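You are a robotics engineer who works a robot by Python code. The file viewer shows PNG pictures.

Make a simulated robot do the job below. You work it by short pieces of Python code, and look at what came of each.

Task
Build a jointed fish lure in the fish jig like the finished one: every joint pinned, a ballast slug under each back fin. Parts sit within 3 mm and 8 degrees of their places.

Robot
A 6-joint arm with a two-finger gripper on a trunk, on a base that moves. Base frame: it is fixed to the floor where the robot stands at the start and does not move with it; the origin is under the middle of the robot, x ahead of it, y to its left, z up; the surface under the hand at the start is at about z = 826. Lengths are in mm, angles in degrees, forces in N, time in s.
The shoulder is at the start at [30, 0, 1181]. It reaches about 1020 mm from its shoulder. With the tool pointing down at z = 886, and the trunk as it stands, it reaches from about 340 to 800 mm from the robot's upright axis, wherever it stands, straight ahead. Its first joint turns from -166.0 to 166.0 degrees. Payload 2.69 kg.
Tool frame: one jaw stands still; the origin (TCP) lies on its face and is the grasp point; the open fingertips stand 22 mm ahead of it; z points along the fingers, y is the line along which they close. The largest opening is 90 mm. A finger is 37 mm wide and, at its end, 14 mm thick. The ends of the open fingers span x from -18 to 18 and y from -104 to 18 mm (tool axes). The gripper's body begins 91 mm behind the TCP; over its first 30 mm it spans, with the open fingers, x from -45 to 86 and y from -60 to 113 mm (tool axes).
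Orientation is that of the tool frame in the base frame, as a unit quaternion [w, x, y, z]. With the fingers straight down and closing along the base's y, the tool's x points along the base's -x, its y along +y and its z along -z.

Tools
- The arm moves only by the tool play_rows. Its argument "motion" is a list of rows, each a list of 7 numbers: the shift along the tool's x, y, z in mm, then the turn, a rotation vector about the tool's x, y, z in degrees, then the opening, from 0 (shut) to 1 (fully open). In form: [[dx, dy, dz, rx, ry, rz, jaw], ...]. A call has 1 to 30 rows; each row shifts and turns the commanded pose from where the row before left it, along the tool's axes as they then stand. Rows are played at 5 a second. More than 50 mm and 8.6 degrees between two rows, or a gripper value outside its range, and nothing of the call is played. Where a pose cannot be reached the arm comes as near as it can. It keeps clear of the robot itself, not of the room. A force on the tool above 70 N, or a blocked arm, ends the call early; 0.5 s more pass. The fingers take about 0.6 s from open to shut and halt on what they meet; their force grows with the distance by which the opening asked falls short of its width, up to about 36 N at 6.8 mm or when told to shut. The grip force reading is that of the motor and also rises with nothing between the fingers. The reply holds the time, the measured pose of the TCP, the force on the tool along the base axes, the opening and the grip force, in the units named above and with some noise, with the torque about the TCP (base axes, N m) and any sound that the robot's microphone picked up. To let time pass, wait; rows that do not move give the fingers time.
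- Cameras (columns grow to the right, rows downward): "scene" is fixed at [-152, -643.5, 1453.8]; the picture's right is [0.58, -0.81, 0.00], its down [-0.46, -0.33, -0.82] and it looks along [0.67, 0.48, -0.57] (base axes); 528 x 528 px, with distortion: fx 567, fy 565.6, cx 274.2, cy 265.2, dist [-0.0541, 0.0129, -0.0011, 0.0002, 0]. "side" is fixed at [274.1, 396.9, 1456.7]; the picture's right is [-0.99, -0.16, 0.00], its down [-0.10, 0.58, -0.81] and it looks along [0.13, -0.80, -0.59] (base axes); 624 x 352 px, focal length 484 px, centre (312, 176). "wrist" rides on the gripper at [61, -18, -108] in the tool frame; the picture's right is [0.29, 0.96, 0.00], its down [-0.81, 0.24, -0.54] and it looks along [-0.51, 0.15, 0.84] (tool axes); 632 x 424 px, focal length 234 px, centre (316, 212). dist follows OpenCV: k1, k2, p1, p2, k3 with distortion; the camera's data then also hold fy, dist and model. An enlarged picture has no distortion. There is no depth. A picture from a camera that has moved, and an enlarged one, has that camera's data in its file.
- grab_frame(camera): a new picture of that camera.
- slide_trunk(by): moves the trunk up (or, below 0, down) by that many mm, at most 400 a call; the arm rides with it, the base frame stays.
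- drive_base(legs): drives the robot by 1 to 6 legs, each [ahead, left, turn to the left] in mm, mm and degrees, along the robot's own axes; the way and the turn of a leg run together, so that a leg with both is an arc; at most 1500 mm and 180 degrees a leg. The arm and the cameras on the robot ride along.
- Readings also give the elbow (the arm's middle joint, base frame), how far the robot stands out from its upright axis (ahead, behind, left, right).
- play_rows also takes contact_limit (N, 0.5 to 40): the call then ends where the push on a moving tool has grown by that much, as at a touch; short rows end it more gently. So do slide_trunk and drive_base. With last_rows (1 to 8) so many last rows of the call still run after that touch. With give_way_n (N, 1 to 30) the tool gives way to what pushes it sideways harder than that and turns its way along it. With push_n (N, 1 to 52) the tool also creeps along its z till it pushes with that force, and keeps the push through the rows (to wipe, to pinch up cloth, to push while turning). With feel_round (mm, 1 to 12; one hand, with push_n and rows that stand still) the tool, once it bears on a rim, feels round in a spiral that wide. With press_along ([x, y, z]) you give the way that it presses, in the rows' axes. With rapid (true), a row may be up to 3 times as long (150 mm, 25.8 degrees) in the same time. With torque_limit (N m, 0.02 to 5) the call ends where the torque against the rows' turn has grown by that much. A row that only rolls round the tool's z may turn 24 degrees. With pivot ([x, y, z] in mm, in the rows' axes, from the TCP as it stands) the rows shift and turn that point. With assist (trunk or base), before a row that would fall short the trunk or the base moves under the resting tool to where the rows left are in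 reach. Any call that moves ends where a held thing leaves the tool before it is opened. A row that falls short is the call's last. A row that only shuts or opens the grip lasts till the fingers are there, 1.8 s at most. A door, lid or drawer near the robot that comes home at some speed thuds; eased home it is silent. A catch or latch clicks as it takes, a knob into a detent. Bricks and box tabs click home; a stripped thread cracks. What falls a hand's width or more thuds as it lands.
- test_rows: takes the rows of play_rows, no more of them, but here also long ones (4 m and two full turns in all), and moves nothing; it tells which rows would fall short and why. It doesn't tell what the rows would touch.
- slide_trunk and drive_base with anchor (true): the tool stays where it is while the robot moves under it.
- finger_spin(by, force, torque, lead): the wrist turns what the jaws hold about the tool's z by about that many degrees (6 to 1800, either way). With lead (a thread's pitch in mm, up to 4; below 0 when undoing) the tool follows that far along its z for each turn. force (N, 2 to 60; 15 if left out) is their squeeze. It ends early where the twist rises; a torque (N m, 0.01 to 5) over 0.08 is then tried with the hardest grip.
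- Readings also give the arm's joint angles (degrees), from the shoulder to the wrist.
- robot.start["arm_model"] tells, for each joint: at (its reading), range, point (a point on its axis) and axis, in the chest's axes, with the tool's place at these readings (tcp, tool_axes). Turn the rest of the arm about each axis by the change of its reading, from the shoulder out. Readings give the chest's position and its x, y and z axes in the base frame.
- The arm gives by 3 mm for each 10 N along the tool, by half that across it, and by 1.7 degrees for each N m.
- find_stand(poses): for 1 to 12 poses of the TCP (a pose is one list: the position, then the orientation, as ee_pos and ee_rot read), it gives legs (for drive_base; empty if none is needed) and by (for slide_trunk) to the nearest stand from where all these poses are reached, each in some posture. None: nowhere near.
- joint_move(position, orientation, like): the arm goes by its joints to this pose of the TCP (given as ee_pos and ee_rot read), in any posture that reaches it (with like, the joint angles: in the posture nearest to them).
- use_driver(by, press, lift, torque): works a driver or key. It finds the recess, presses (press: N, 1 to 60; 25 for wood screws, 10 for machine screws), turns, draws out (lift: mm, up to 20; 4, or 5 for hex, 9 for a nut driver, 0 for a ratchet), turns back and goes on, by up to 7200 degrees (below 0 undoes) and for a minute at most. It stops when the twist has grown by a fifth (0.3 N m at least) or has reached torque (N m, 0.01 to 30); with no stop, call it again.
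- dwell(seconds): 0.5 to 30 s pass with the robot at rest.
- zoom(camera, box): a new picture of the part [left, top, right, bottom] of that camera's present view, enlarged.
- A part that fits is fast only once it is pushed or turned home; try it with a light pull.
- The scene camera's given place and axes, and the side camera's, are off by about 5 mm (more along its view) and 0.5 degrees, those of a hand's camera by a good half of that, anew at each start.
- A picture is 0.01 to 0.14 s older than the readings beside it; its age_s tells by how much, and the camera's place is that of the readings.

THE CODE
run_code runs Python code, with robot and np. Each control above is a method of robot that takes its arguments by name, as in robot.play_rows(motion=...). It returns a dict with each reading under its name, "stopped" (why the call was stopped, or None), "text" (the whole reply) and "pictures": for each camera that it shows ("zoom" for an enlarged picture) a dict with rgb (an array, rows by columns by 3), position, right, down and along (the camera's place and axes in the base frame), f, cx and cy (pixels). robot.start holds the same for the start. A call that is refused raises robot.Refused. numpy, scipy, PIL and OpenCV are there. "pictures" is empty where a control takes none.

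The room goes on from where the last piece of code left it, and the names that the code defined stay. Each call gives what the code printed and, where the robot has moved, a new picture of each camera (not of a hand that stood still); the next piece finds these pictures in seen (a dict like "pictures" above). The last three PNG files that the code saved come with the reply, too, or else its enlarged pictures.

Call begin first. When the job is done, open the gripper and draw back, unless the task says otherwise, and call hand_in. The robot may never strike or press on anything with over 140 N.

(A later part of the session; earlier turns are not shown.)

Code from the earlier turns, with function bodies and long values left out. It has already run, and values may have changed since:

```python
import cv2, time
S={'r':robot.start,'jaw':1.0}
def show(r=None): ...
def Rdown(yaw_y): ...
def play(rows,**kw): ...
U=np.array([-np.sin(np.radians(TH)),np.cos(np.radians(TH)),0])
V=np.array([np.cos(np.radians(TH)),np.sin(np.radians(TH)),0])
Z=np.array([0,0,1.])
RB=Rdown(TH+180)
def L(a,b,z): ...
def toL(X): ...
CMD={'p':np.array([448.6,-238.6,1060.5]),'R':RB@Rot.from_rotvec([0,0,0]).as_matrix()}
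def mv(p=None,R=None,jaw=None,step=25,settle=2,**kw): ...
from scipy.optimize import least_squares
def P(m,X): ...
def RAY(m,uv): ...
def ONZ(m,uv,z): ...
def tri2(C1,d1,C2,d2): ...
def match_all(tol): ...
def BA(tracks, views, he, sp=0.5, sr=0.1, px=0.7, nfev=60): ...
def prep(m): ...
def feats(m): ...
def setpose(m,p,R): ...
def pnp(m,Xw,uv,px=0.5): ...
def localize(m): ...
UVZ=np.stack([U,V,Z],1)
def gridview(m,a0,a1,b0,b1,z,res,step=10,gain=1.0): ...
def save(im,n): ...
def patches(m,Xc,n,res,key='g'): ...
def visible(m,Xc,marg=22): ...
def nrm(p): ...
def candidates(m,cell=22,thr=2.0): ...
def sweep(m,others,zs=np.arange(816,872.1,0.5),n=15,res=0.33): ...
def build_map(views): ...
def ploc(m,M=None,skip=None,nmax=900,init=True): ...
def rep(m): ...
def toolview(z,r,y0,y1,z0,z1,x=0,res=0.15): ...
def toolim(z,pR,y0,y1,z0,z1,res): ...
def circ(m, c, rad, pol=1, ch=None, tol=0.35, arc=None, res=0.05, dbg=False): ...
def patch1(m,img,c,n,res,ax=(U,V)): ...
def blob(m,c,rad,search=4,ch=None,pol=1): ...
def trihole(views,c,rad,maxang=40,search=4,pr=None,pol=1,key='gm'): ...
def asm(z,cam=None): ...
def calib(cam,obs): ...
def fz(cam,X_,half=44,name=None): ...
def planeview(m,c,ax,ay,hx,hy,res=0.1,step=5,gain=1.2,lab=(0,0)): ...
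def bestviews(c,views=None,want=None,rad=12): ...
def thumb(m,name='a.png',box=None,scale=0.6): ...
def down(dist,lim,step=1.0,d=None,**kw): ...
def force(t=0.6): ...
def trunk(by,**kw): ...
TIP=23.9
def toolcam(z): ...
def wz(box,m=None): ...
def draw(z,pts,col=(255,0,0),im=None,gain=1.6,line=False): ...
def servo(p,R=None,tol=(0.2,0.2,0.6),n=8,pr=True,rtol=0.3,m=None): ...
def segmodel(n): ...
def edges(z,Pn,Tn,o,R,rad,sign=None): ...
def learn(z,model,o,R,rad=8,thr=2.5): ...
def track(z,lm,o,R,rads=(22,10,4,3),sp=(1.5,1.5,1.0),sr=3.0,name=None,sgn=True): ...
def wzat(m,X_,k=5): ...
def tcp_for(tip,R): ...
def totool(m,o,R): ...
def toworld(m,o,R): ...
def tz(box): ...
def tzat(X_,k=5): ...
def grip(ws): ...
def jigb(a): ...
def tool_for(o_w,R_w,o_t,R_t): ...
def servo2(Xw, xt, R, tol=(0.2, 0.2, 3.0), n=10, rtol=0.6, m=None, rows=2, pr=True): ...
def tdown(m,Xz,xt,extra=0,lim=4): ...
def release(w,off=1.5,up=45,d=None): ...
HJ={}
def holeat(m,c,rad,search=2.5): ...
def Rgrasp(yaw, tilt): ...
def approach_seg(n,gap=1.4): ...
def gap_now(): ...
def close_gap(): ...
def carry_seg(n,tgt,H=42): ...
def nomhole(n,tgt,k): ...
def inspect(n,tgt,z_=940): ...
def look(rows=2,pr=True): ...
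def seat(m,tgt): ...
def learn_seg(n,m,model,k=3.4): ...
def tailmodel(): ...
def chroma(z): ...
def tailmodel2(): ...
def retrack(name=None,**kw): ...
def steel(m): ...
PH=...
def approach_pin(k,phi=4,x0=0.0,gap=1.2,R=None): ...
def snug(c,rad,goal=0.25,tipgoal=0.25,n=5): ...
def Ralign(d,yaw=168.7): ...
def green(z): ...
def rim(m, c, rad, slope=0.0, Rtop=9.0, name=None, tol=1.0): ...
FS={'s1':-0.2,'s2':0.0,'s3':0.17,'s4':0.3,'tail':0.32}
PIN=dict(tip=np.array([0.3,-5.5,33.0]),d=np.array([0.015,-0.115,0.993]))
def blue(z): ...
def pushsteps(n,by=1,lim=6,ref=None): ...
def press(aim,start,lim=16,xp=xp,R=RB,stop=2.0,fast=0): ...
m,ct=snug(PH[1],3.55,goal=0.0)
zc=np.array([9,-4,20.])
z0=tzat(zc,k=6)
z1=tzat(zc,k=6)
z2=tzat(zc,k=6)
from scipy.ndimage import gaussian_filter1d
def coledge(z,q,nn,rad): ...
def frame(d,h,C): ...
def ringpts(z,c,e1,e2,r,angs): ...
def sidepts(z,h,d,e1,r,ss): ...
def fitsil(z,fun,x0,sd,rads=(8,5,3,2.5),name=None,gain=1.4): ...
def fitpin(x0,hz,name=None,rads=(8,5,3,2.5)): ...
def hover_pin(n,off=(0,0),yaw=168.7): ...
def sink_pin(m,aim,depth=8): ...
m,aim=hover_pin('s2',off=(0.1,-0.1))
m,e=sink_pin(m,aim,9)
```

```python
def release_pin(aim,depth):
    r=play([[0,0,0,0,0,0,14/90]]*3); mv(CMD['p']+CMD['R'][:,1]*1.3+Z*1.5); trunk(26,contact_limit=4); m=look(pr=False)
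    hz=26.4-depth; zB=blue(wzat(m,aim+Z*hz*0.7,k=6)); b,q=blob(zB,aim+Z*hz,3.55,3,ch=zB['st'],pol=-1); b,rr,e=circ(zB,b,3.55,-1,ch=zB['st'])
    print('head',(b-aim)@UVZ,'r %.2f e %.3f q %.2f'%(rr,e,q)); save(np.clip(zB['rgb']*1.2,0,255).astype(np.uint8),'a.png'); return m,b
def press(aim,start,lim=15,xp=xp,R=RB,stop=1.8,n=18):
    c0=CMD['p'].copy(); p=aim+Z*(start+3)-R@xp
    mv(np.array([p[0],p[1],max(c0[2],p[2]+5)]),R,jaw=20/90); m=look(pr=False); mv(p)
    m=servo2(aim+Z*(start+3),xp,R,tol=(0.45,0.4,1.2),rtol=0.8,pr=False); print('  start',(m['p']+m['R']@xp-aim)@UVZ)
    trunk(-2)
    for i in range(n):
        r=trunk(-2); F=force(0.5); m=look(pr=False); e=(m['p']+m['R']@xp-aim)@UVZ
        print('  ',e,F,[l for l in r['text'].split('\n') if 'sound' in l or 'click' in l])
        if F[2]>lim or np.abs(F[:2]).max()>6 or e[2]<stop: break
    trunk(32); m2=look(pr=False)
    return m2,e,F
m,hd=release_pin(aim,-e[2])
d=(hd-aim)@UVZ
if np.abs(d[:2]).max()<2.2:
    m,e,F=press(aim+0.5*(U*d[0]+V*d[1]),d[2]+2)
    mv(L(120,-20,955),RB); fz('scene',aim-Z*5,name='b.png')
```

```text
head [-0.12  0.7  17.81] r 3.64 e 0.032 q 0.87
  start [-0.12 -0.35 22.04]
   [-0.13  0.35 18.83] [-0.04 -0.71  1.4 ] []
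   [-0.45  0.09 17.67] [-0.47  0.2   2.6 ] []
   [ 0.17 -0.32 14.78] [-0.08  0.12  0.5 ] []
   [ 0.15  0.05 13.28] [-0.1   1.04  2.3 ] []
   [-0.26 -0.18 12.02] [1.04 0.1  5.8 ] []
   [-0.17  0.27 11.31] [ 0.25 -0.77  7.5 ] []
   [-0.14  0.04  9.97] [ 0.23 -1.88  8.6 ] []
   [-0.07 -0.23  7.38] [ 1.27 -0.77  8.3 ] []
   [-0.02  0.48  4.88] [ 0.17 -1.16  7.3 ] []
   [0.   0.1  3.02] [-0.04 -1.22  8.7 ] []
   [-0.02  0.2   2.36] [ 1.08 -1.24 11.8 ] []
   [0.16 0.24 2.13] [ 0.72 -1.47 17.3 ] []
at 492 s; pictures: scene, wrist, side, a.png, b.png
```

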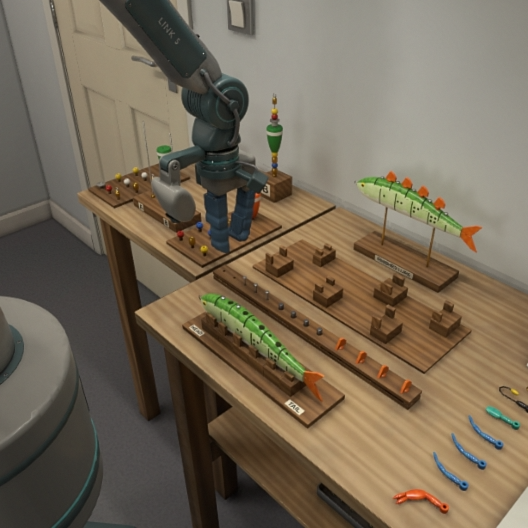

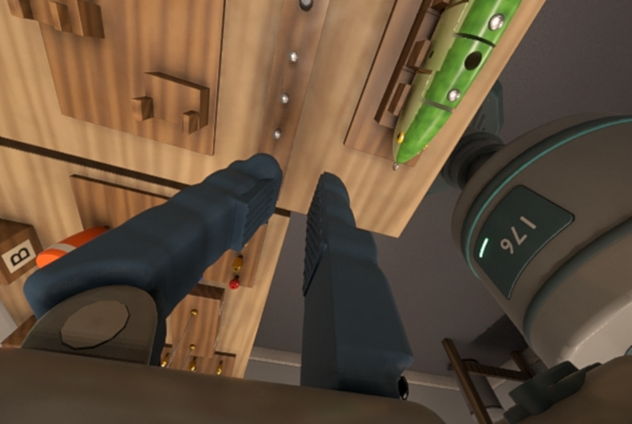

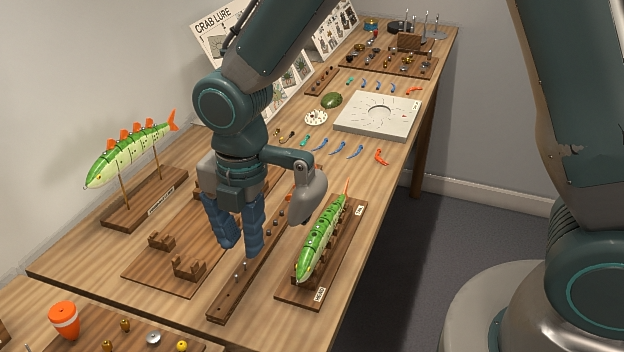

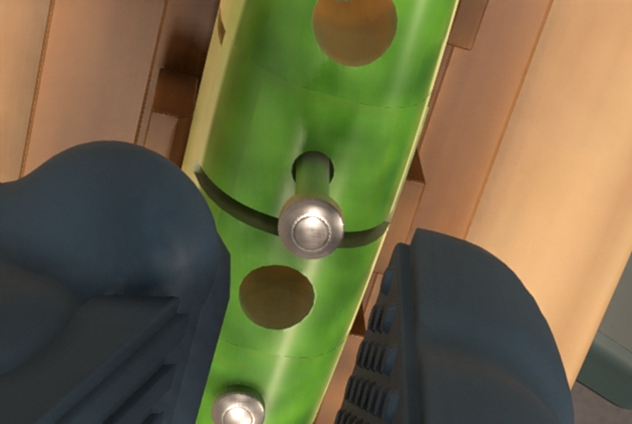

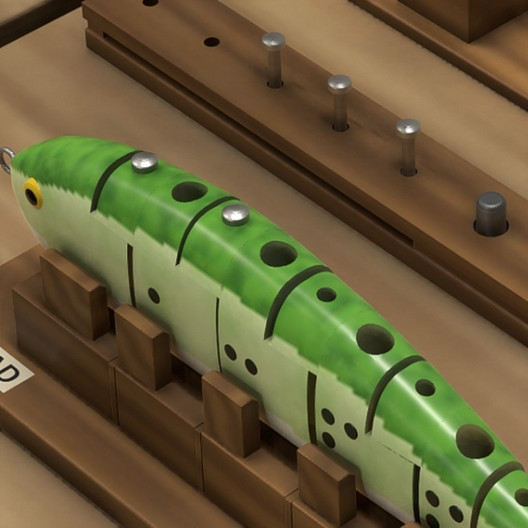

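```python
RA=Rdown(-11.3)
def pick_pin(k):
    m=approach_pin(k,phi=3,x0=9.0)
    m,ct=snug(PH[k],3.55,goal=0.0,n=6)
    r=grip([12,8.5,5.0]); trunk(5); trunk(25,contact_limit=5); show()
    look(pr=False); fitpin([ct[0],-3.2,0,-4],ct[2],'c.png'); return ct
def spin(R1,p=None):
    # turn about the upright by the way that the wrist allows (B <-> A through yaw 78)
    p=CMD['p'].copy() if p is None else p
    y0=np.degrees(np.arctan2(CMD['R'][1,1],CMD['R'][0,1])); y1=np.degrees(np.arctan2(R1[1,1],R1[0,1]))
    y0=y0+360 if y0<-100 else y0; y1=y1+360 if y1<-100 else y1
    if abs(y0-y1)>120: mv((CMD['p']+p)/2,Rdown((y0+y1)/2),settle=0)
    return mv(p,R1)
ct=pick_pin(2)
mv(CMD['p']*[1,1,0]+Z*990); spin(Ralign(PIN['d'],-11.3),L(10,-50,990)); print(S['r']['joint angles'])
m,aim=hover_pin('s3',off=(0.1,0.0),yaw=-11.3); m,e=sink_pin(m,aim,8)
```

```text
servo 0 err [ 1.43  1.65 -0.9 ] rot [ 0.03 -0.06 -0.08] n 339
  servo 1 err [-0.4  -0.26 -1.71] rot [-0.01 -0.08 -0.08] n 328
true [123.08  13.02 861.41] rot [-0.01 -0.05  0.06] | t-cmd [ 0.03  0.35 -0.34] t-read [-0.14  0.43  0.21] n 284 725 e 0.080 sd [0.04 0.05 0.05]
F [-0.29 -0.45  0.  ] tip above strip 0.96
  gap 0.52 tip 0.88 x 9.45 [0.41 0.02 0.1 ]
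  gap 0.54 tip 0.86 x 9.46 [-0.16  0.75 -0.4 ]
  gap -0.59 tip 0.59 x 9.01 [-0.18  0.65 -0.3 ]
  gap 0.68 tip 0.39 x 9.36 [ 1.22 -0.55 -0.3 ]
  gap 0.08 tip -0.08 x 9.82 [-0.84  0.37  0.5 ]
  grip w 7.3 g 5.9 F [ 0.9  -0.08  0.7 ]
t 510.3 p [ 488.2 -121.8  890.2] z [-0.0494, 0.0035, -0.9988] yaw_y 168.55 F [0.2, -0.9, 0.0] T [-0.01, 0.03, 0.01] w 7.3 g 5.6 stop None
  fit [ 9.75 -3.12  0.35 -2.93] in 53 of 62
  pin tip [ 9.92 -4.47 32.97]
[31.2, 15.8, 0.0, 124.5, 1.5, 36.6, 68.9]
  fit [ 9.77 -3.17  0.35 -2.91] in 55 of 62
  pin tip [ 9.93 -4.51 32.97]
hole [-28.2  -88.44 901.49] was [-28.5  -88.17 901.49] r 2.50 e 0.018
  servo 0 err [ 0.5   0.45 -0.87] rot [ 0.26 -0.18  0.14] n 225
  servo 1 err [ 0.57  0.67 -0.37] rot [ 0.23 -0.2   0.13] n 218
  servo 2 err [-0.18 -0.53 -0.13] rot [ 0.22 -0.19  0.15] n 231
  servo 3 err [-0.14 -0.43 -0.11] rot [ 0.22 -0.2   0.13] n 226
  servo 4 err [-0.06  0.63 -0.79] rot [ 0.23 -0.2   0.12] n 227
  servo 5 err [-0.05  0.16 -0.49] rot [ 0.23 -0.19  0.13] n 230
[-0.88 -0.84 -0.2 ] [-0.13  0.32 -3.12]
[-0.43 -0.12  2.2 ] [-0.28 -0.02 -7.62]
at 529 s; pictures: scene, wrist, side, c.png, a.png, b.png
```

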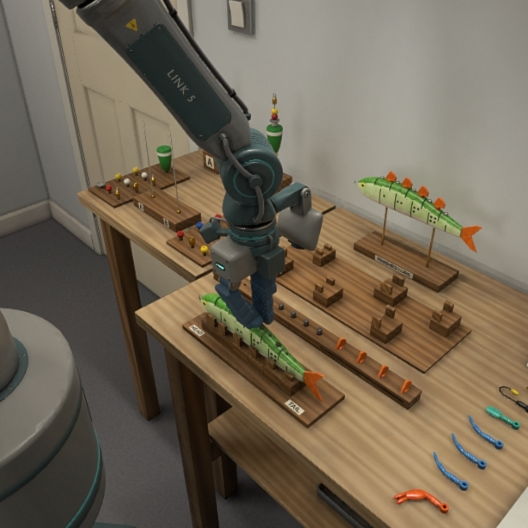

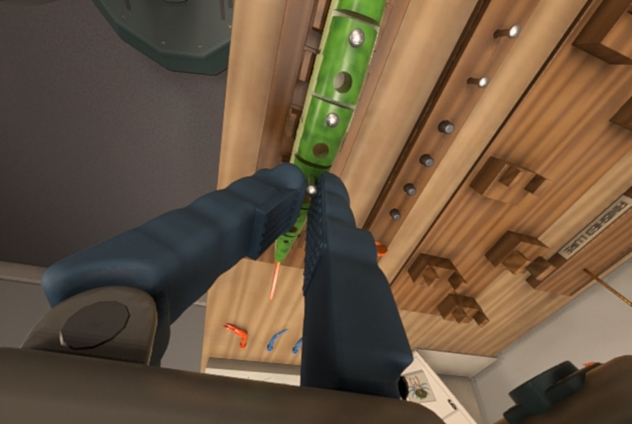

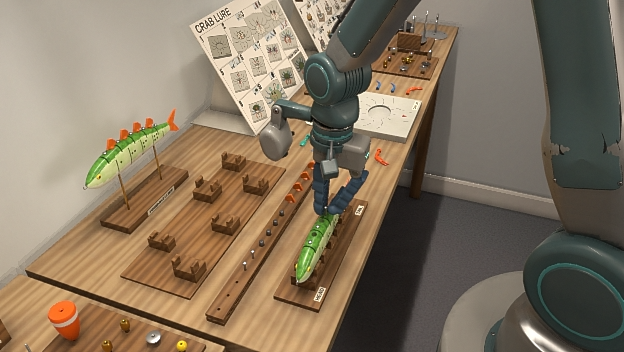

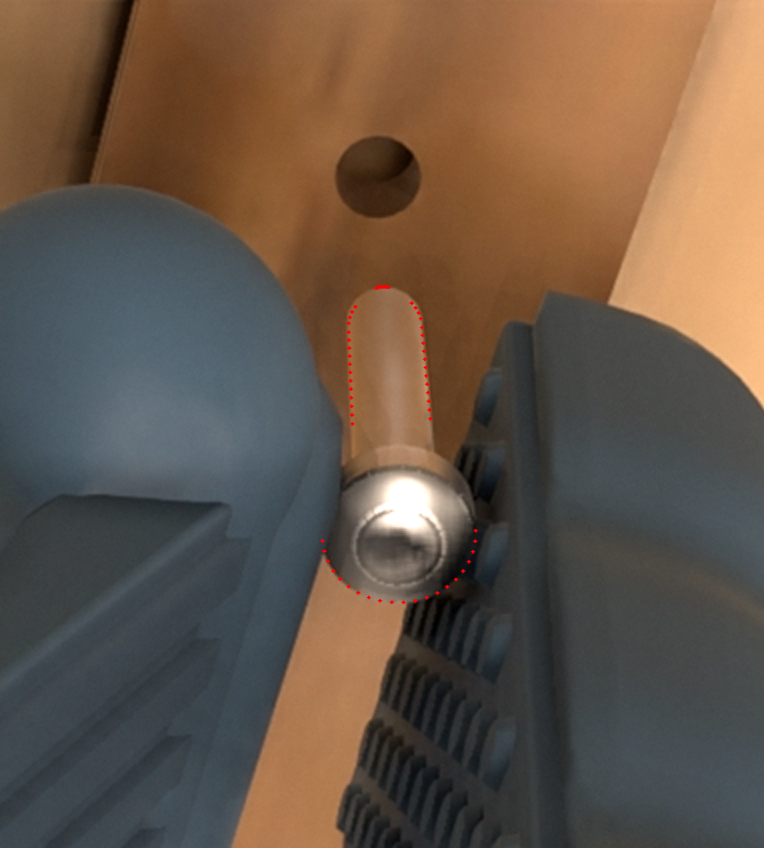

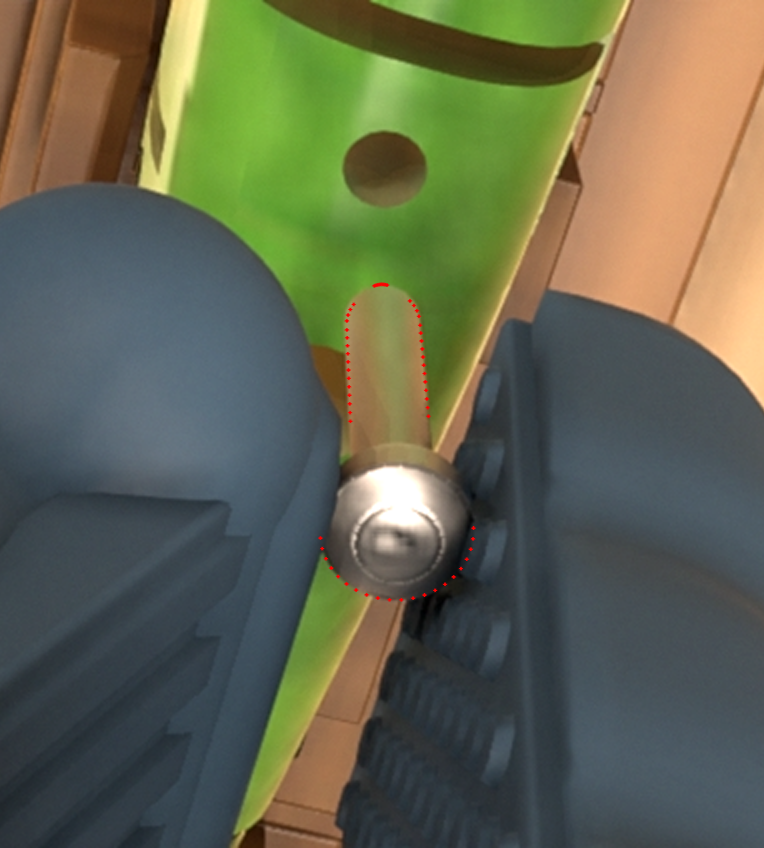

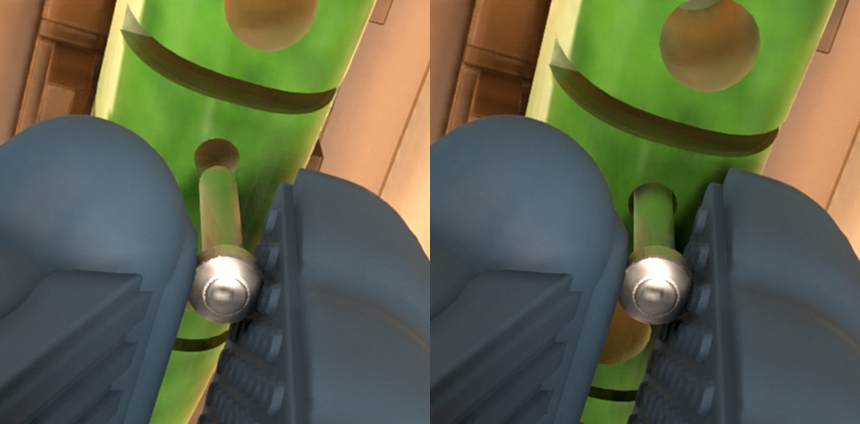

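```python
xpA=np.array([10.5,4.5,TIP])
def finish_pin(aim,e):
    m,hd=release_pin(aim,-e[2]); d=(hd-aim)@UVZ
    if np.abs(d[:2]).max()<2.2:
        m,e,F=press(aim+0.5*(U*d[0]+V*d[1]),d[2]+2,xp=xpA,R=RA)
        mv(CMD['p']*[1,1,0]+Z*990); spin(RB,L(90,-10,990)); fz('scene',aim-Z*5,name='b.png')
finish_pin(aim,e)
```

```text
head [-0.41 -0.33 18.78] r 3.65 e 0.021 q 0.94
servo: not within tolerance
  start [-0.52  0.71 23.15]
   [ 0.02  0.54 19.51] [1.24 0.06 0.1 ] []
   [-0.19  0.25 18.59] [ 0.61 -0.02  3.1 ] []
   [-0.01  0.85 16.38] [ 0.04 -0.31  2.9 ] []
   [-0.01  0.04 14.38] [0.04 0.2  1.  ] []
   [-0.02  0.54 13.05] [0.39 0.43 3.2 ] []
   [-0.24  1.09 11.62] [0.24 0.16 4.3 ] []
   [-0.36  0.65 11.11] [ 0.1  -0.02  7.8 ] []
   [-0.26  0.8   8.57] [ 0.08 -0.12  8.5 ] []
   [-0.2   0.71  6.74] [0.26 1.27 6.1 ] []
   [-0.14  0.73  4.87] [-1.18  0.75  6.3 ] []
   [0.03 0.94 2.68] [ 0.06 -0.22  9.  ] []
   [-0.04  0.86  2.54] [ 0.14  0.18 10.9 ] []
   [-0.07  0.92  2.21] [ 0.2  -0.04 15.  ] []
   [-0.3   1.12  1.96] [-0.35 -1.25 21.9 ] []
at 565 s; pictures: scene, wrist, side, a.png, b.png
```

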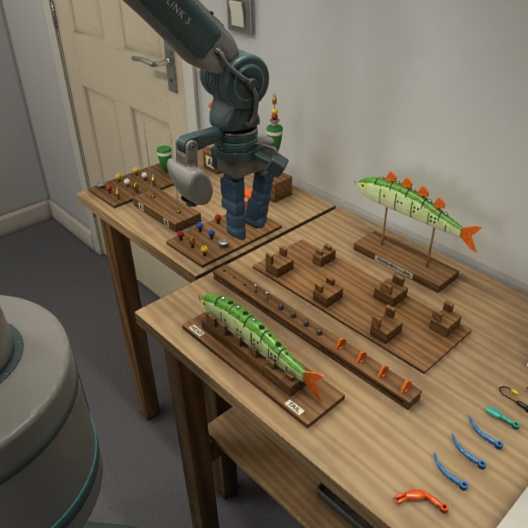

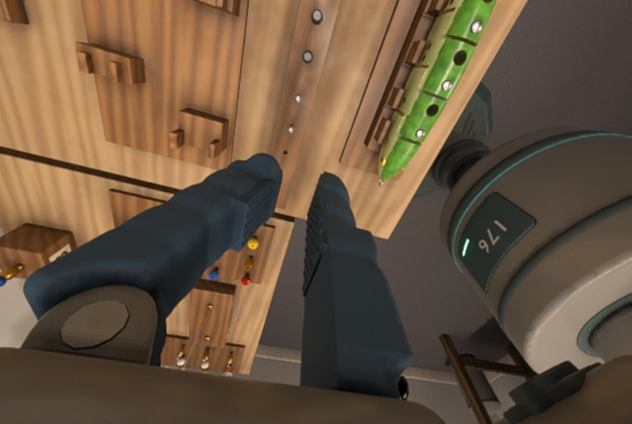

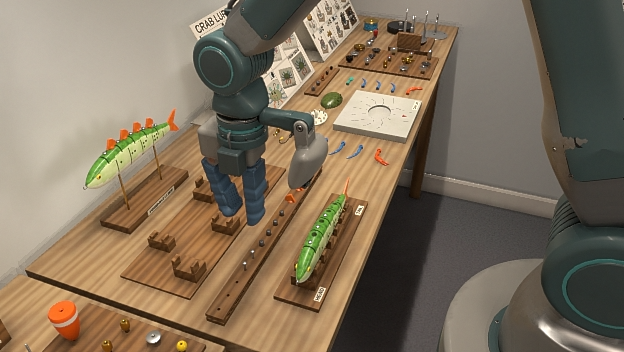

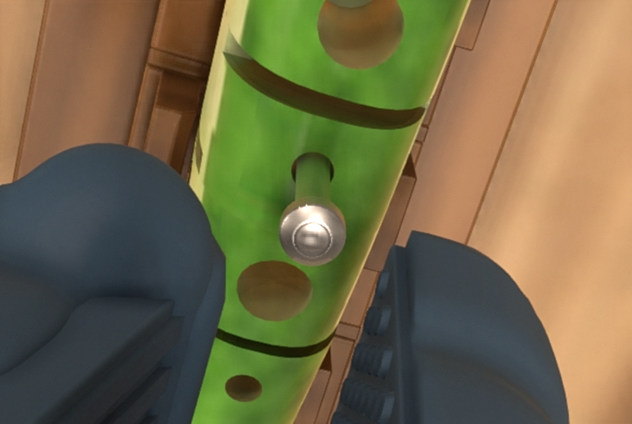

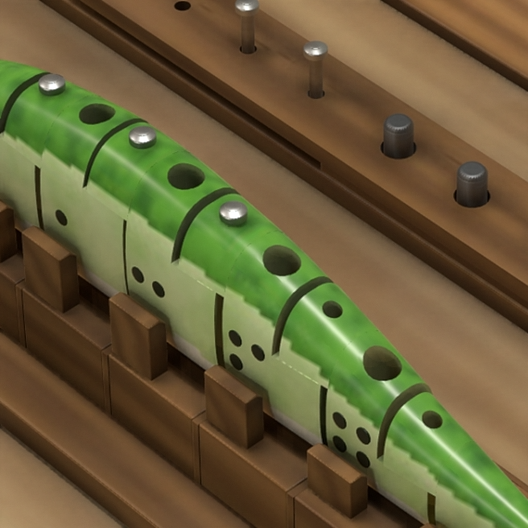

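```python
look(pr=False); ct=pick_pin(3)
mv(CMD['p']*[1,1,0]+Z*990); spin(Ralign(PIN['d'],-11.3),L(-20,-50,990))
m,aim=hover_pin('s4',off=(-0.1,0.0),yaw=-11.3); m,e=sink_pin(m,aim,7.3)
```

```text
servo 0 err [ 0.14 -0.03 -1.2 ] rot [ 0.22  0.09 -0.03] n 423
true [ 92.57  12.63 860.98] rot [-0.09 -0.09  0.03] | t-cmd [ 0.07  0.21 -0.28] t-read [1.14 0.36 0.28] n 319 799 e 0.078 sd [0.05 0.06 0.04]
F [ 0.53  0.61 -0.3 ] tip above strip 0.53
  gap 0.97 tip 0.59 x 8.93 [0.94 0.12 0.1 ]
  gap 0.66 tip 0.26 x 9.12 [ 0.27 -0.67 -0.2 ]
  gap -0.28 tip 1.03 x 8.55 [-0.35  0.28 -0.6 ]
  gap -0.71 tip -0.11 x 8.71 [-0.25  0.26  1.  ]
  gap 0.39 tip 0.62 x 8.83 [ 0.23 -0.35  0.1 ]
  gap 0.13 tip 0.27 x 9.00 [ 1.18  0.27 -0.1 ]
  grip w 7.0 g 30.8 F [ 0.23 -0.86 -0.2 ]
t 583.6 p [ 482.4 -153.2  890.9] z [-0.0557, 0.0113, -0.9984] yaw_y 168.47 F [0.3, -0.2, 0.1] T [0.0, -0.02, 0.0] w 7.0 g 31.4 stop None
  fit [ 8.53 -3.12  0.32 -3.84] in 37 of 62
  pin tip [ 8.68 -4.89 33.29]
  fit [ 8.52 -3.52 -0.4  -3.27] in 48 of 62
  pin tip [ 8.34 -5.02 33.3 ]
hole [-64.13 -87.99 892.91] was [-64.15 -87.93 892.91] r 2.51 e 0.010
  servo 0 err [ 1.69 -0.31 -0.61] rot [0.63 0.64 0.27] n 211
  servo 1 err [0.49 0.4  0.09] rot [0.69 0.67 0.26] n 204
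  servo 2 err [0.42 0.41 0.06] rot [0.69 0.67 0.26] n 206
  servo 3 err [-0.92 -0.31 -0.39] rot [0.67 0.65 0.26] n 201
  servo 4 err [0.54 0.37 0.33] rot [0.65 0.59 0.25] n 206
  servo 5 err [0.56 0.36 0.28] rot [0.65 0.59 0.25] n 205
  servo 6 err [ 0.58 -0.03 -0.4 ] rot [0.65 0.61 0.26] n 205
  servo 7 err [ 0.59 -0.32 -0.12] rot [0.66 0.61 0.25] n 206
  servo 8 err [-0.67 -0.69  0.17] rot [0.64 0.59 0.26] n 209
  servo 9 err [ 0.15  0.68 -0.3 ] rot [0.65 0.59 0.26] n 198
servo: not within tolerance
[-0.02  0.41 -0.2 ] [ 0.08 -0.12 -3.6 ]
[ 0.2  -0.55  1.4 ] [ 0.12 -0.44 -7.33]
at 606 s; pictures: scene, wrist, side, c.png, a.png, b.png
```

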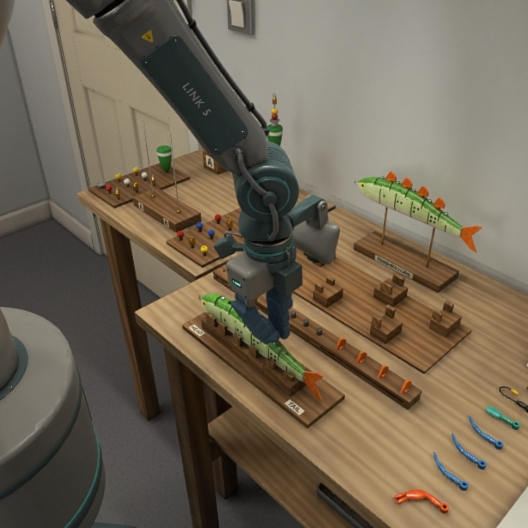

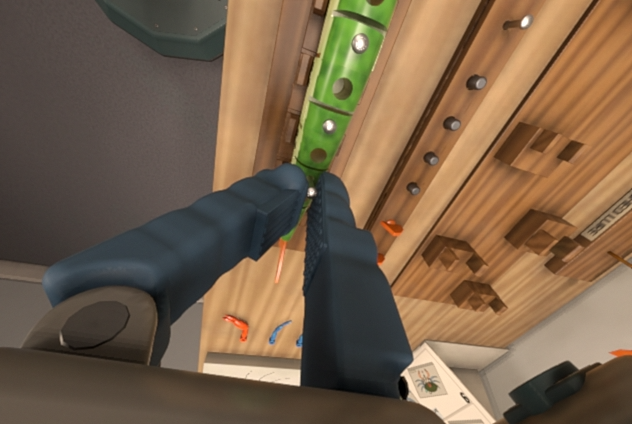

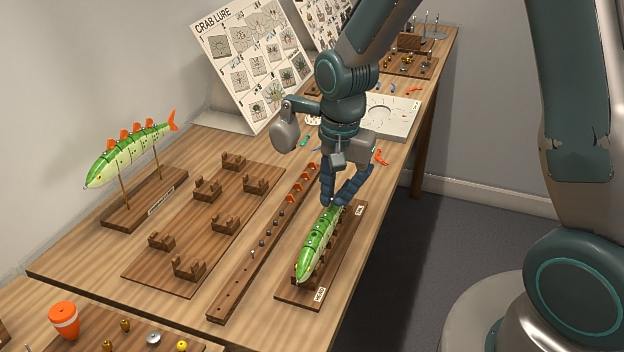

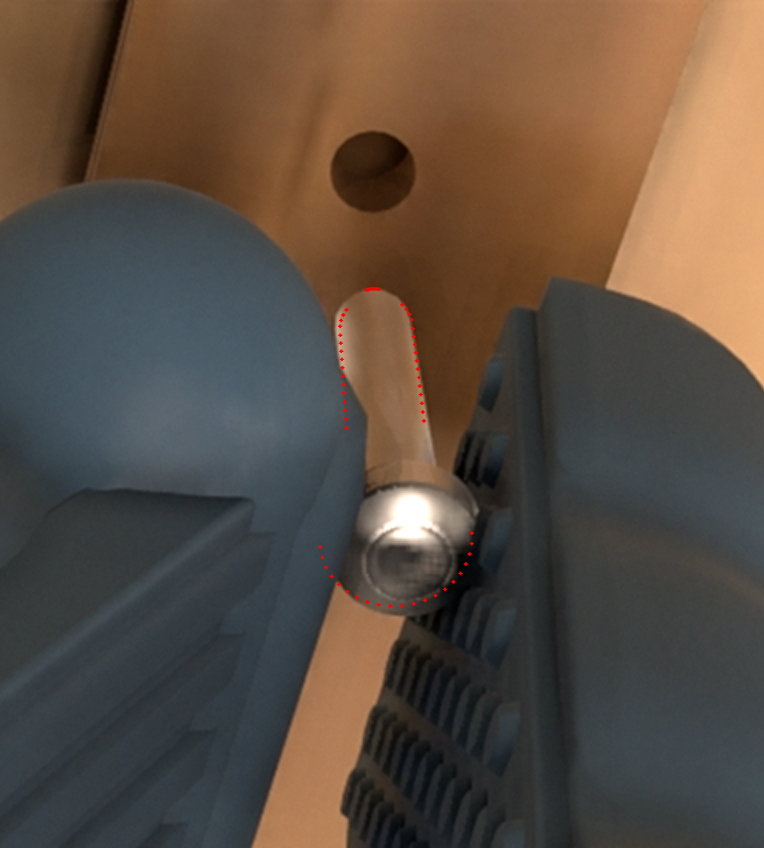

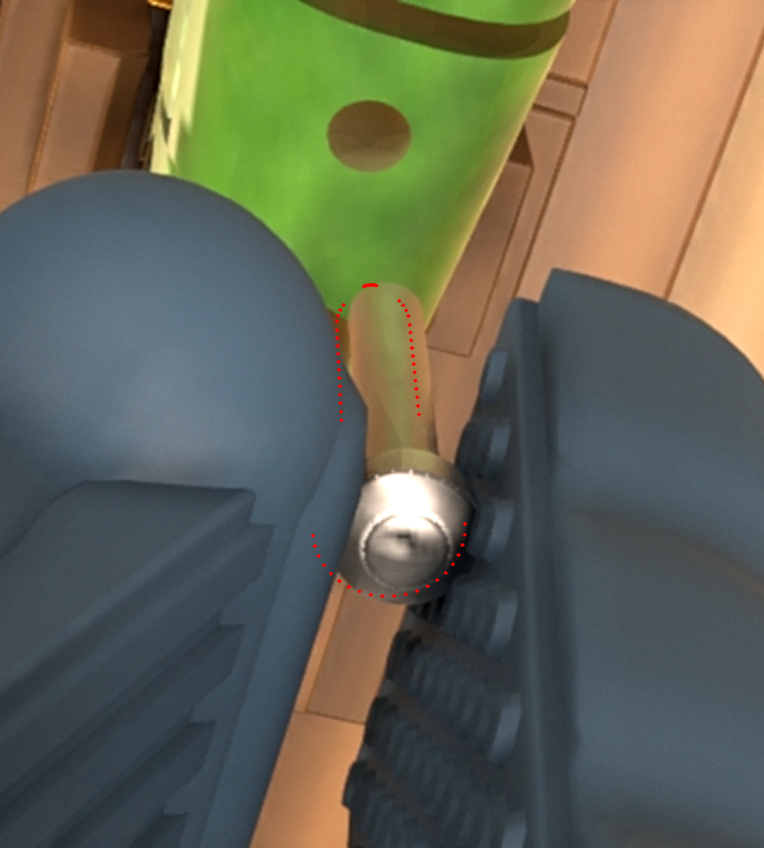

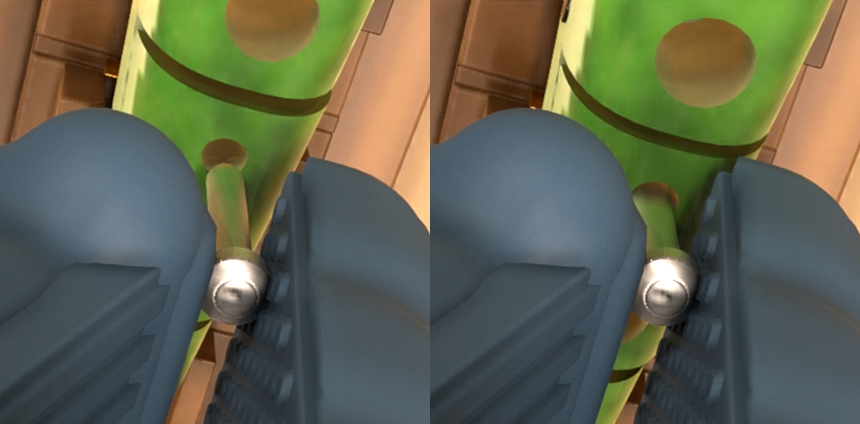

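```python
m,hd=release_pin(aim,-e[2]); d=(hd-aim)@UVZ
fz('side',aim+Z*8,name='b.png'); fz('scene',aim+Z*8,name='c.png');
```

```text
head [ 0.59 -0.53 19.07] r 3.72 e 0.049 q 0.88
at 609 s; pictures: scene, wrist, side, a.png, b.png, c.png
```

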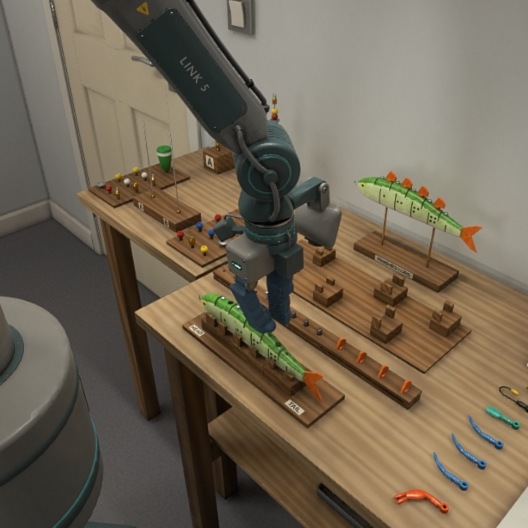

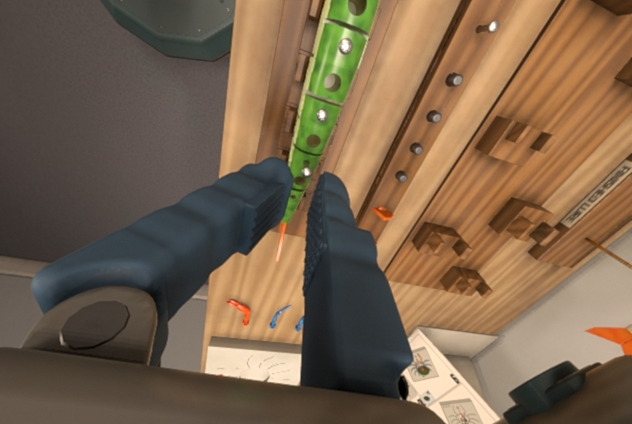

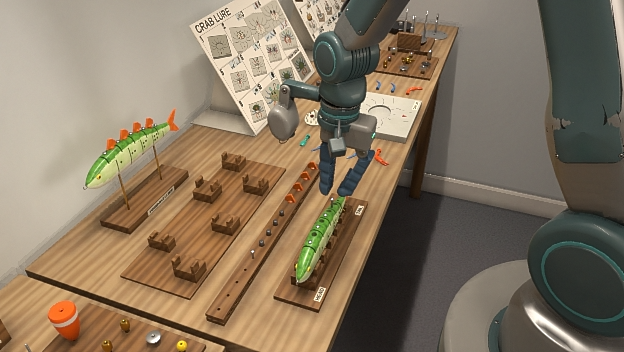

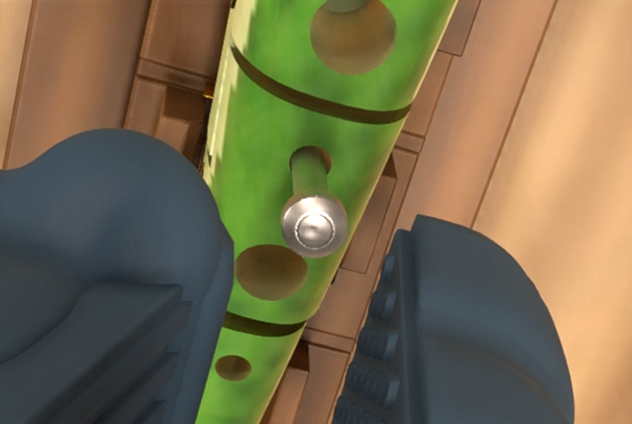

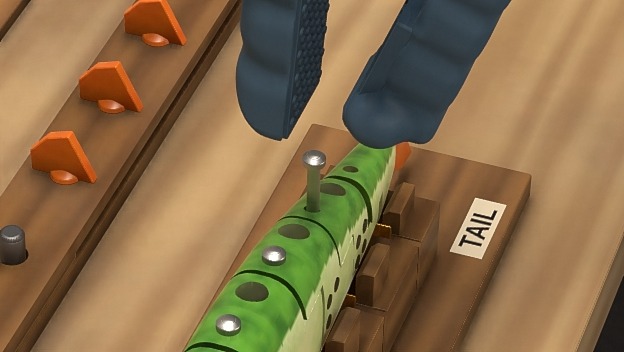

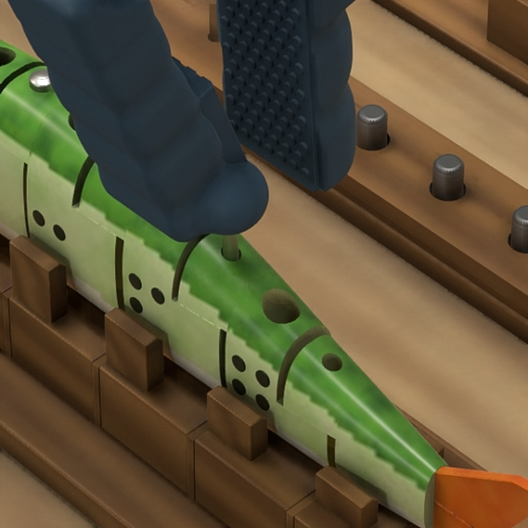

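```python
xpA=np.array([12.0,4.5,TIP])
m,e,F=press(aim+0.3*(U*d[0]+V*d[1]),d[2]+2,xp=xpA,R=RA,lim=13.5)
mv(CMD['p']*[1,1,0]+Z*990); spin(RB,L(70,-10,990)); fz('scene',aim-Z*5,name='b.png')
look(pr=False); ct=pick_pin(4)
```

```text
start [ 0.26  0.02 24.97]
   [ 0.04 -0.16 20.86] [-0.24 -0.67  0.7 ] []
   [ 0.06  0.22 19.35] [-0.39 -0.43  2.  ] []
   [-0.18 -0.32 17.74] [0.59 0.39 2.6 ] []
   [-0.14  0.26 15.7 ] [0.12 0.08 2.9 ] []
   [ 0.23  0.02 13.39] [-1.41 -0.94  3.4 ] []
   [-0.05  0.48 13.  ] [ 0.57 -0.73  5.1 ] []
   [-0.16  0.19 11.38] [-1.41 -0.43  7.3 ] []
   [-0.06  0.29 10.84] [-1.49 -1.33  9.6 ] []
   [-0.16  0.55  7.54] [-1.9  -1.35  8.9 ] []
   [-0.2   0.35  5.64] [-2.1  -0.29  6.9 ] []
   [-0.34  0.43  3.81] [-1.55 -0.61  8.  ] []
   [-0.41  0.52  2.85] [-1.36 -1.15 11.3 ] []
   [-0.7   0.73  2.5 ] [-2.04 -2.04 16.4 ] []
  servo 0 err [ 0.58  0.27 -2.57] rot [-0.04 -0.12  0.02] n 375
true [ 62.18  12.99 861.45] rot [ 0.01  0.09 -0.03] | t-cmd [ 0.1   0.96 -0.16] t-read [0.91 1.06 0.75] n 303 799 e 0.085 sd [0.05 0.07 0.04]
F [ 0.75  0.67 -0.4 ] tip above strip 0.99
  gap 0.64 tip 1.00 x 8.51 [0.45 0.22 0.4 ]
  gap 0.64 tip 0.98 x 8.52 [-0.2  -0.98  0.6 ]
  gap 0.01 tip 0.38 x 8.55 [-0.31 -0.55  0.  ]
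  grip w 7.0 g 5.6 F [ 0.41 -1.51 -0.4 ]
t 648.9 p [ 475.  -182.7  889.3] z [-0.0535, 0.0053, -0.9986] yaw_y 168.71 F [-0.5, -0.5, -0.2] T [0.0, -0.02, -0.03] w 7.0 g 4.8 stop None
  fit [ 8.28 -3.09  0.41 -3.01] in 41 of 62
  pin tip [ 8.47 -4.48 33.49]
at 649 s; pictures: scene, wrist, side, b.png, c.png
```

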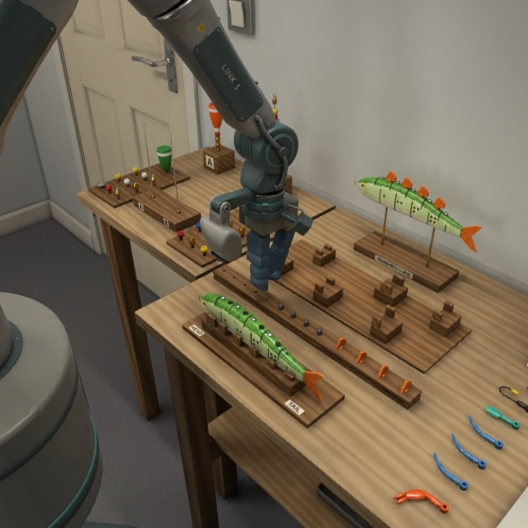

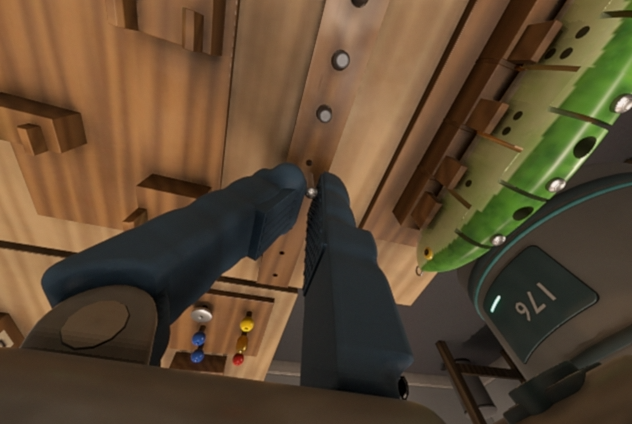

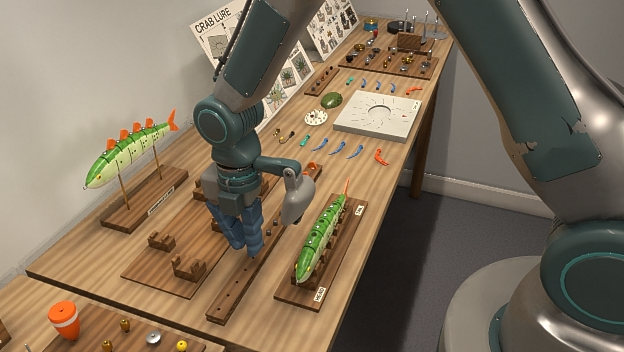

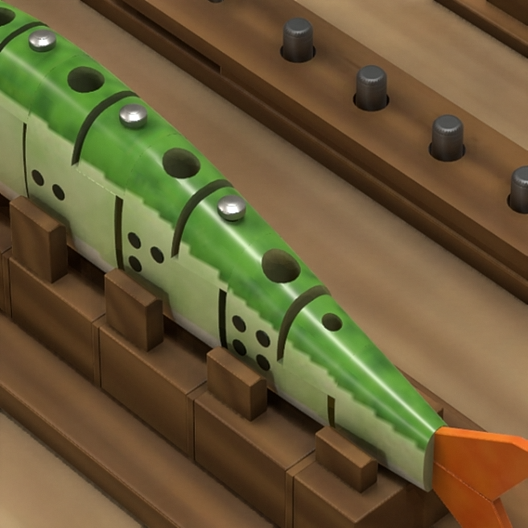

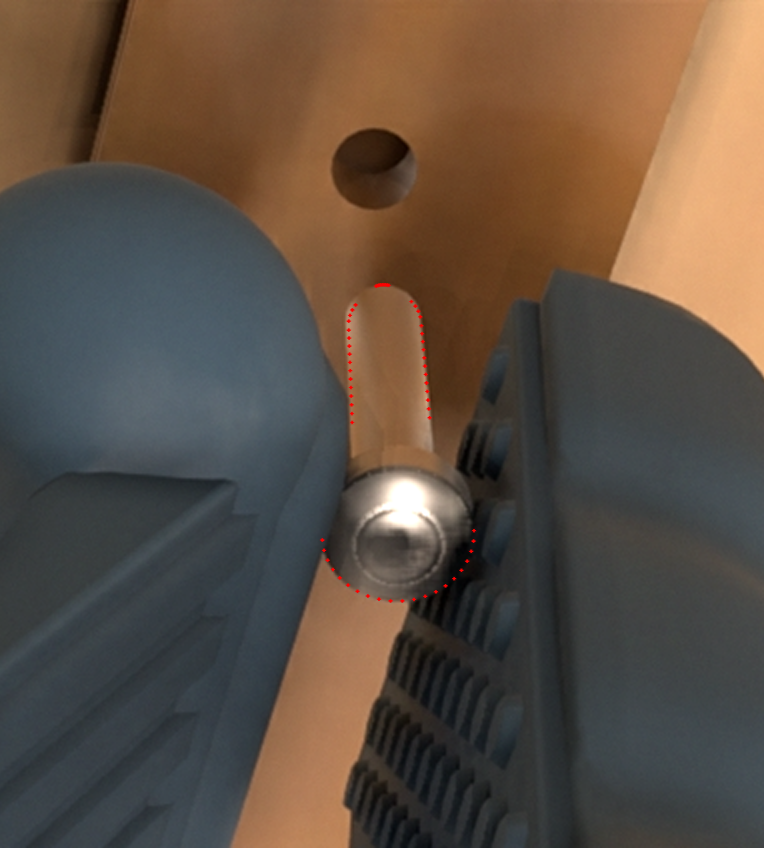

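```python
mv(CMD['p']*[1,1,0]+Z*985); spin(Ralign(PIN['d'],-11.3),L(-50,-50,985))
m,aim=hover_pin('tail',off=(0.05,0.25),yaw=-11.3); m,e=sink_pin(m,aim,7.3)
```

```text
fit [ 8.53 -3.09  0.35 -3.68] in 40 of 62
  pin tip [ 8.7  -4.78 33.47]
hole [-100.99  -88.63  880.38] was [-100.4   -88.8   880.38] r 2.53 e 0.019
  servo 0 err [-0.48  2.05 -0.04] rot [-0.45  0.12  0.21] n 196
  servo 1 err [-1.22  0.96  0.35] rot [-0.46  0.1   0.22] n 197
  servo 2 err [-0.22 -0.43 -0.37] rot [-0.45  0.1   0.21] n 193
  servo 3 err [ 0.56 -0.18 -0.01] rot [-0.46  0.12  0.2 ] n 194
  servo 4 err [-0.14  0.18  0.33] rot [-0.47  0.12  0.2 ] n 200
[-0.04 -0.2  -0.5 ] [ 0.62  0.18 -3.87]
[0.73 0.06 1.9 ] [ 0.37  0.39 -6.38]
at 667 s; pictures: scene, wrist, side, a.png, b.png
```

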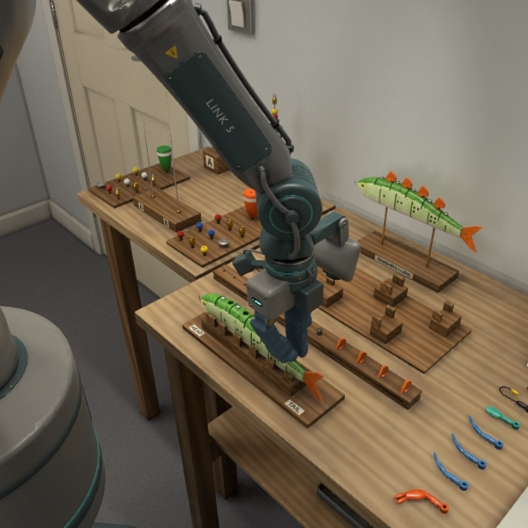

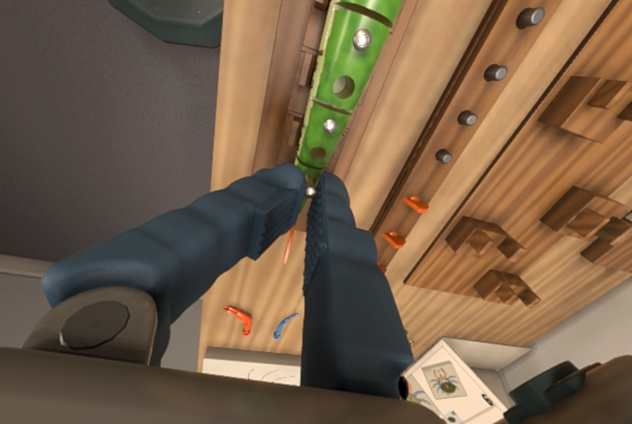

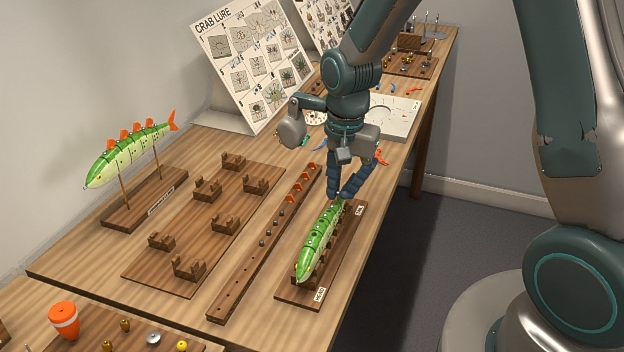

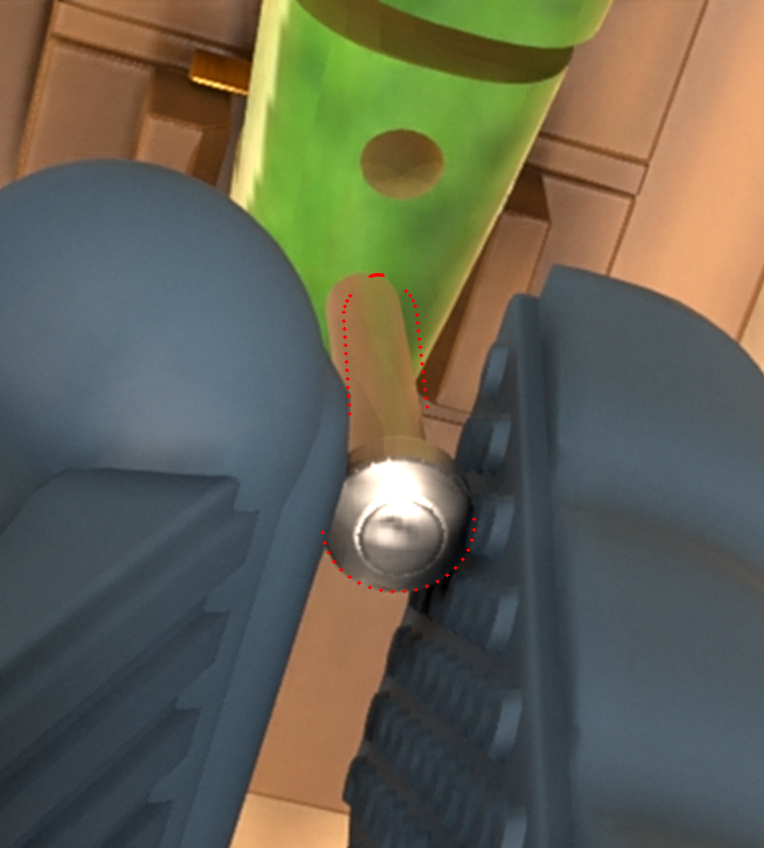

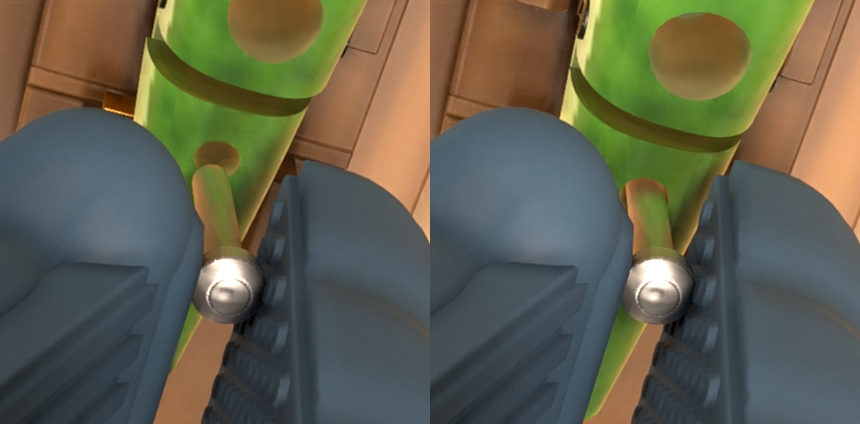

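```python
m,hd=release_pin(aim,-e[2]); d=(hd-aim)@UVZ
c2,rr,ee=rim(m,HJ['s4']['B'],4.85,0.38); print('B4',toL(c2),toL(HJ['s4']['B']),rr,ee)
fz('side',aim+Z*8,name='b.png'); fz('scene',aim-U*10,name='c.png');
```

```text
head [ 0.2  -1.02 20.02] r 3.68 e 0.031 q 0.89
B4 [-82.65 -88.9  885.69] [-82.13 -88.04 885.69] 4.8978282679869976 0.026002171697890937
at 672 s; pictures: scene, wrist, side, a.png, b.png, c.png
```

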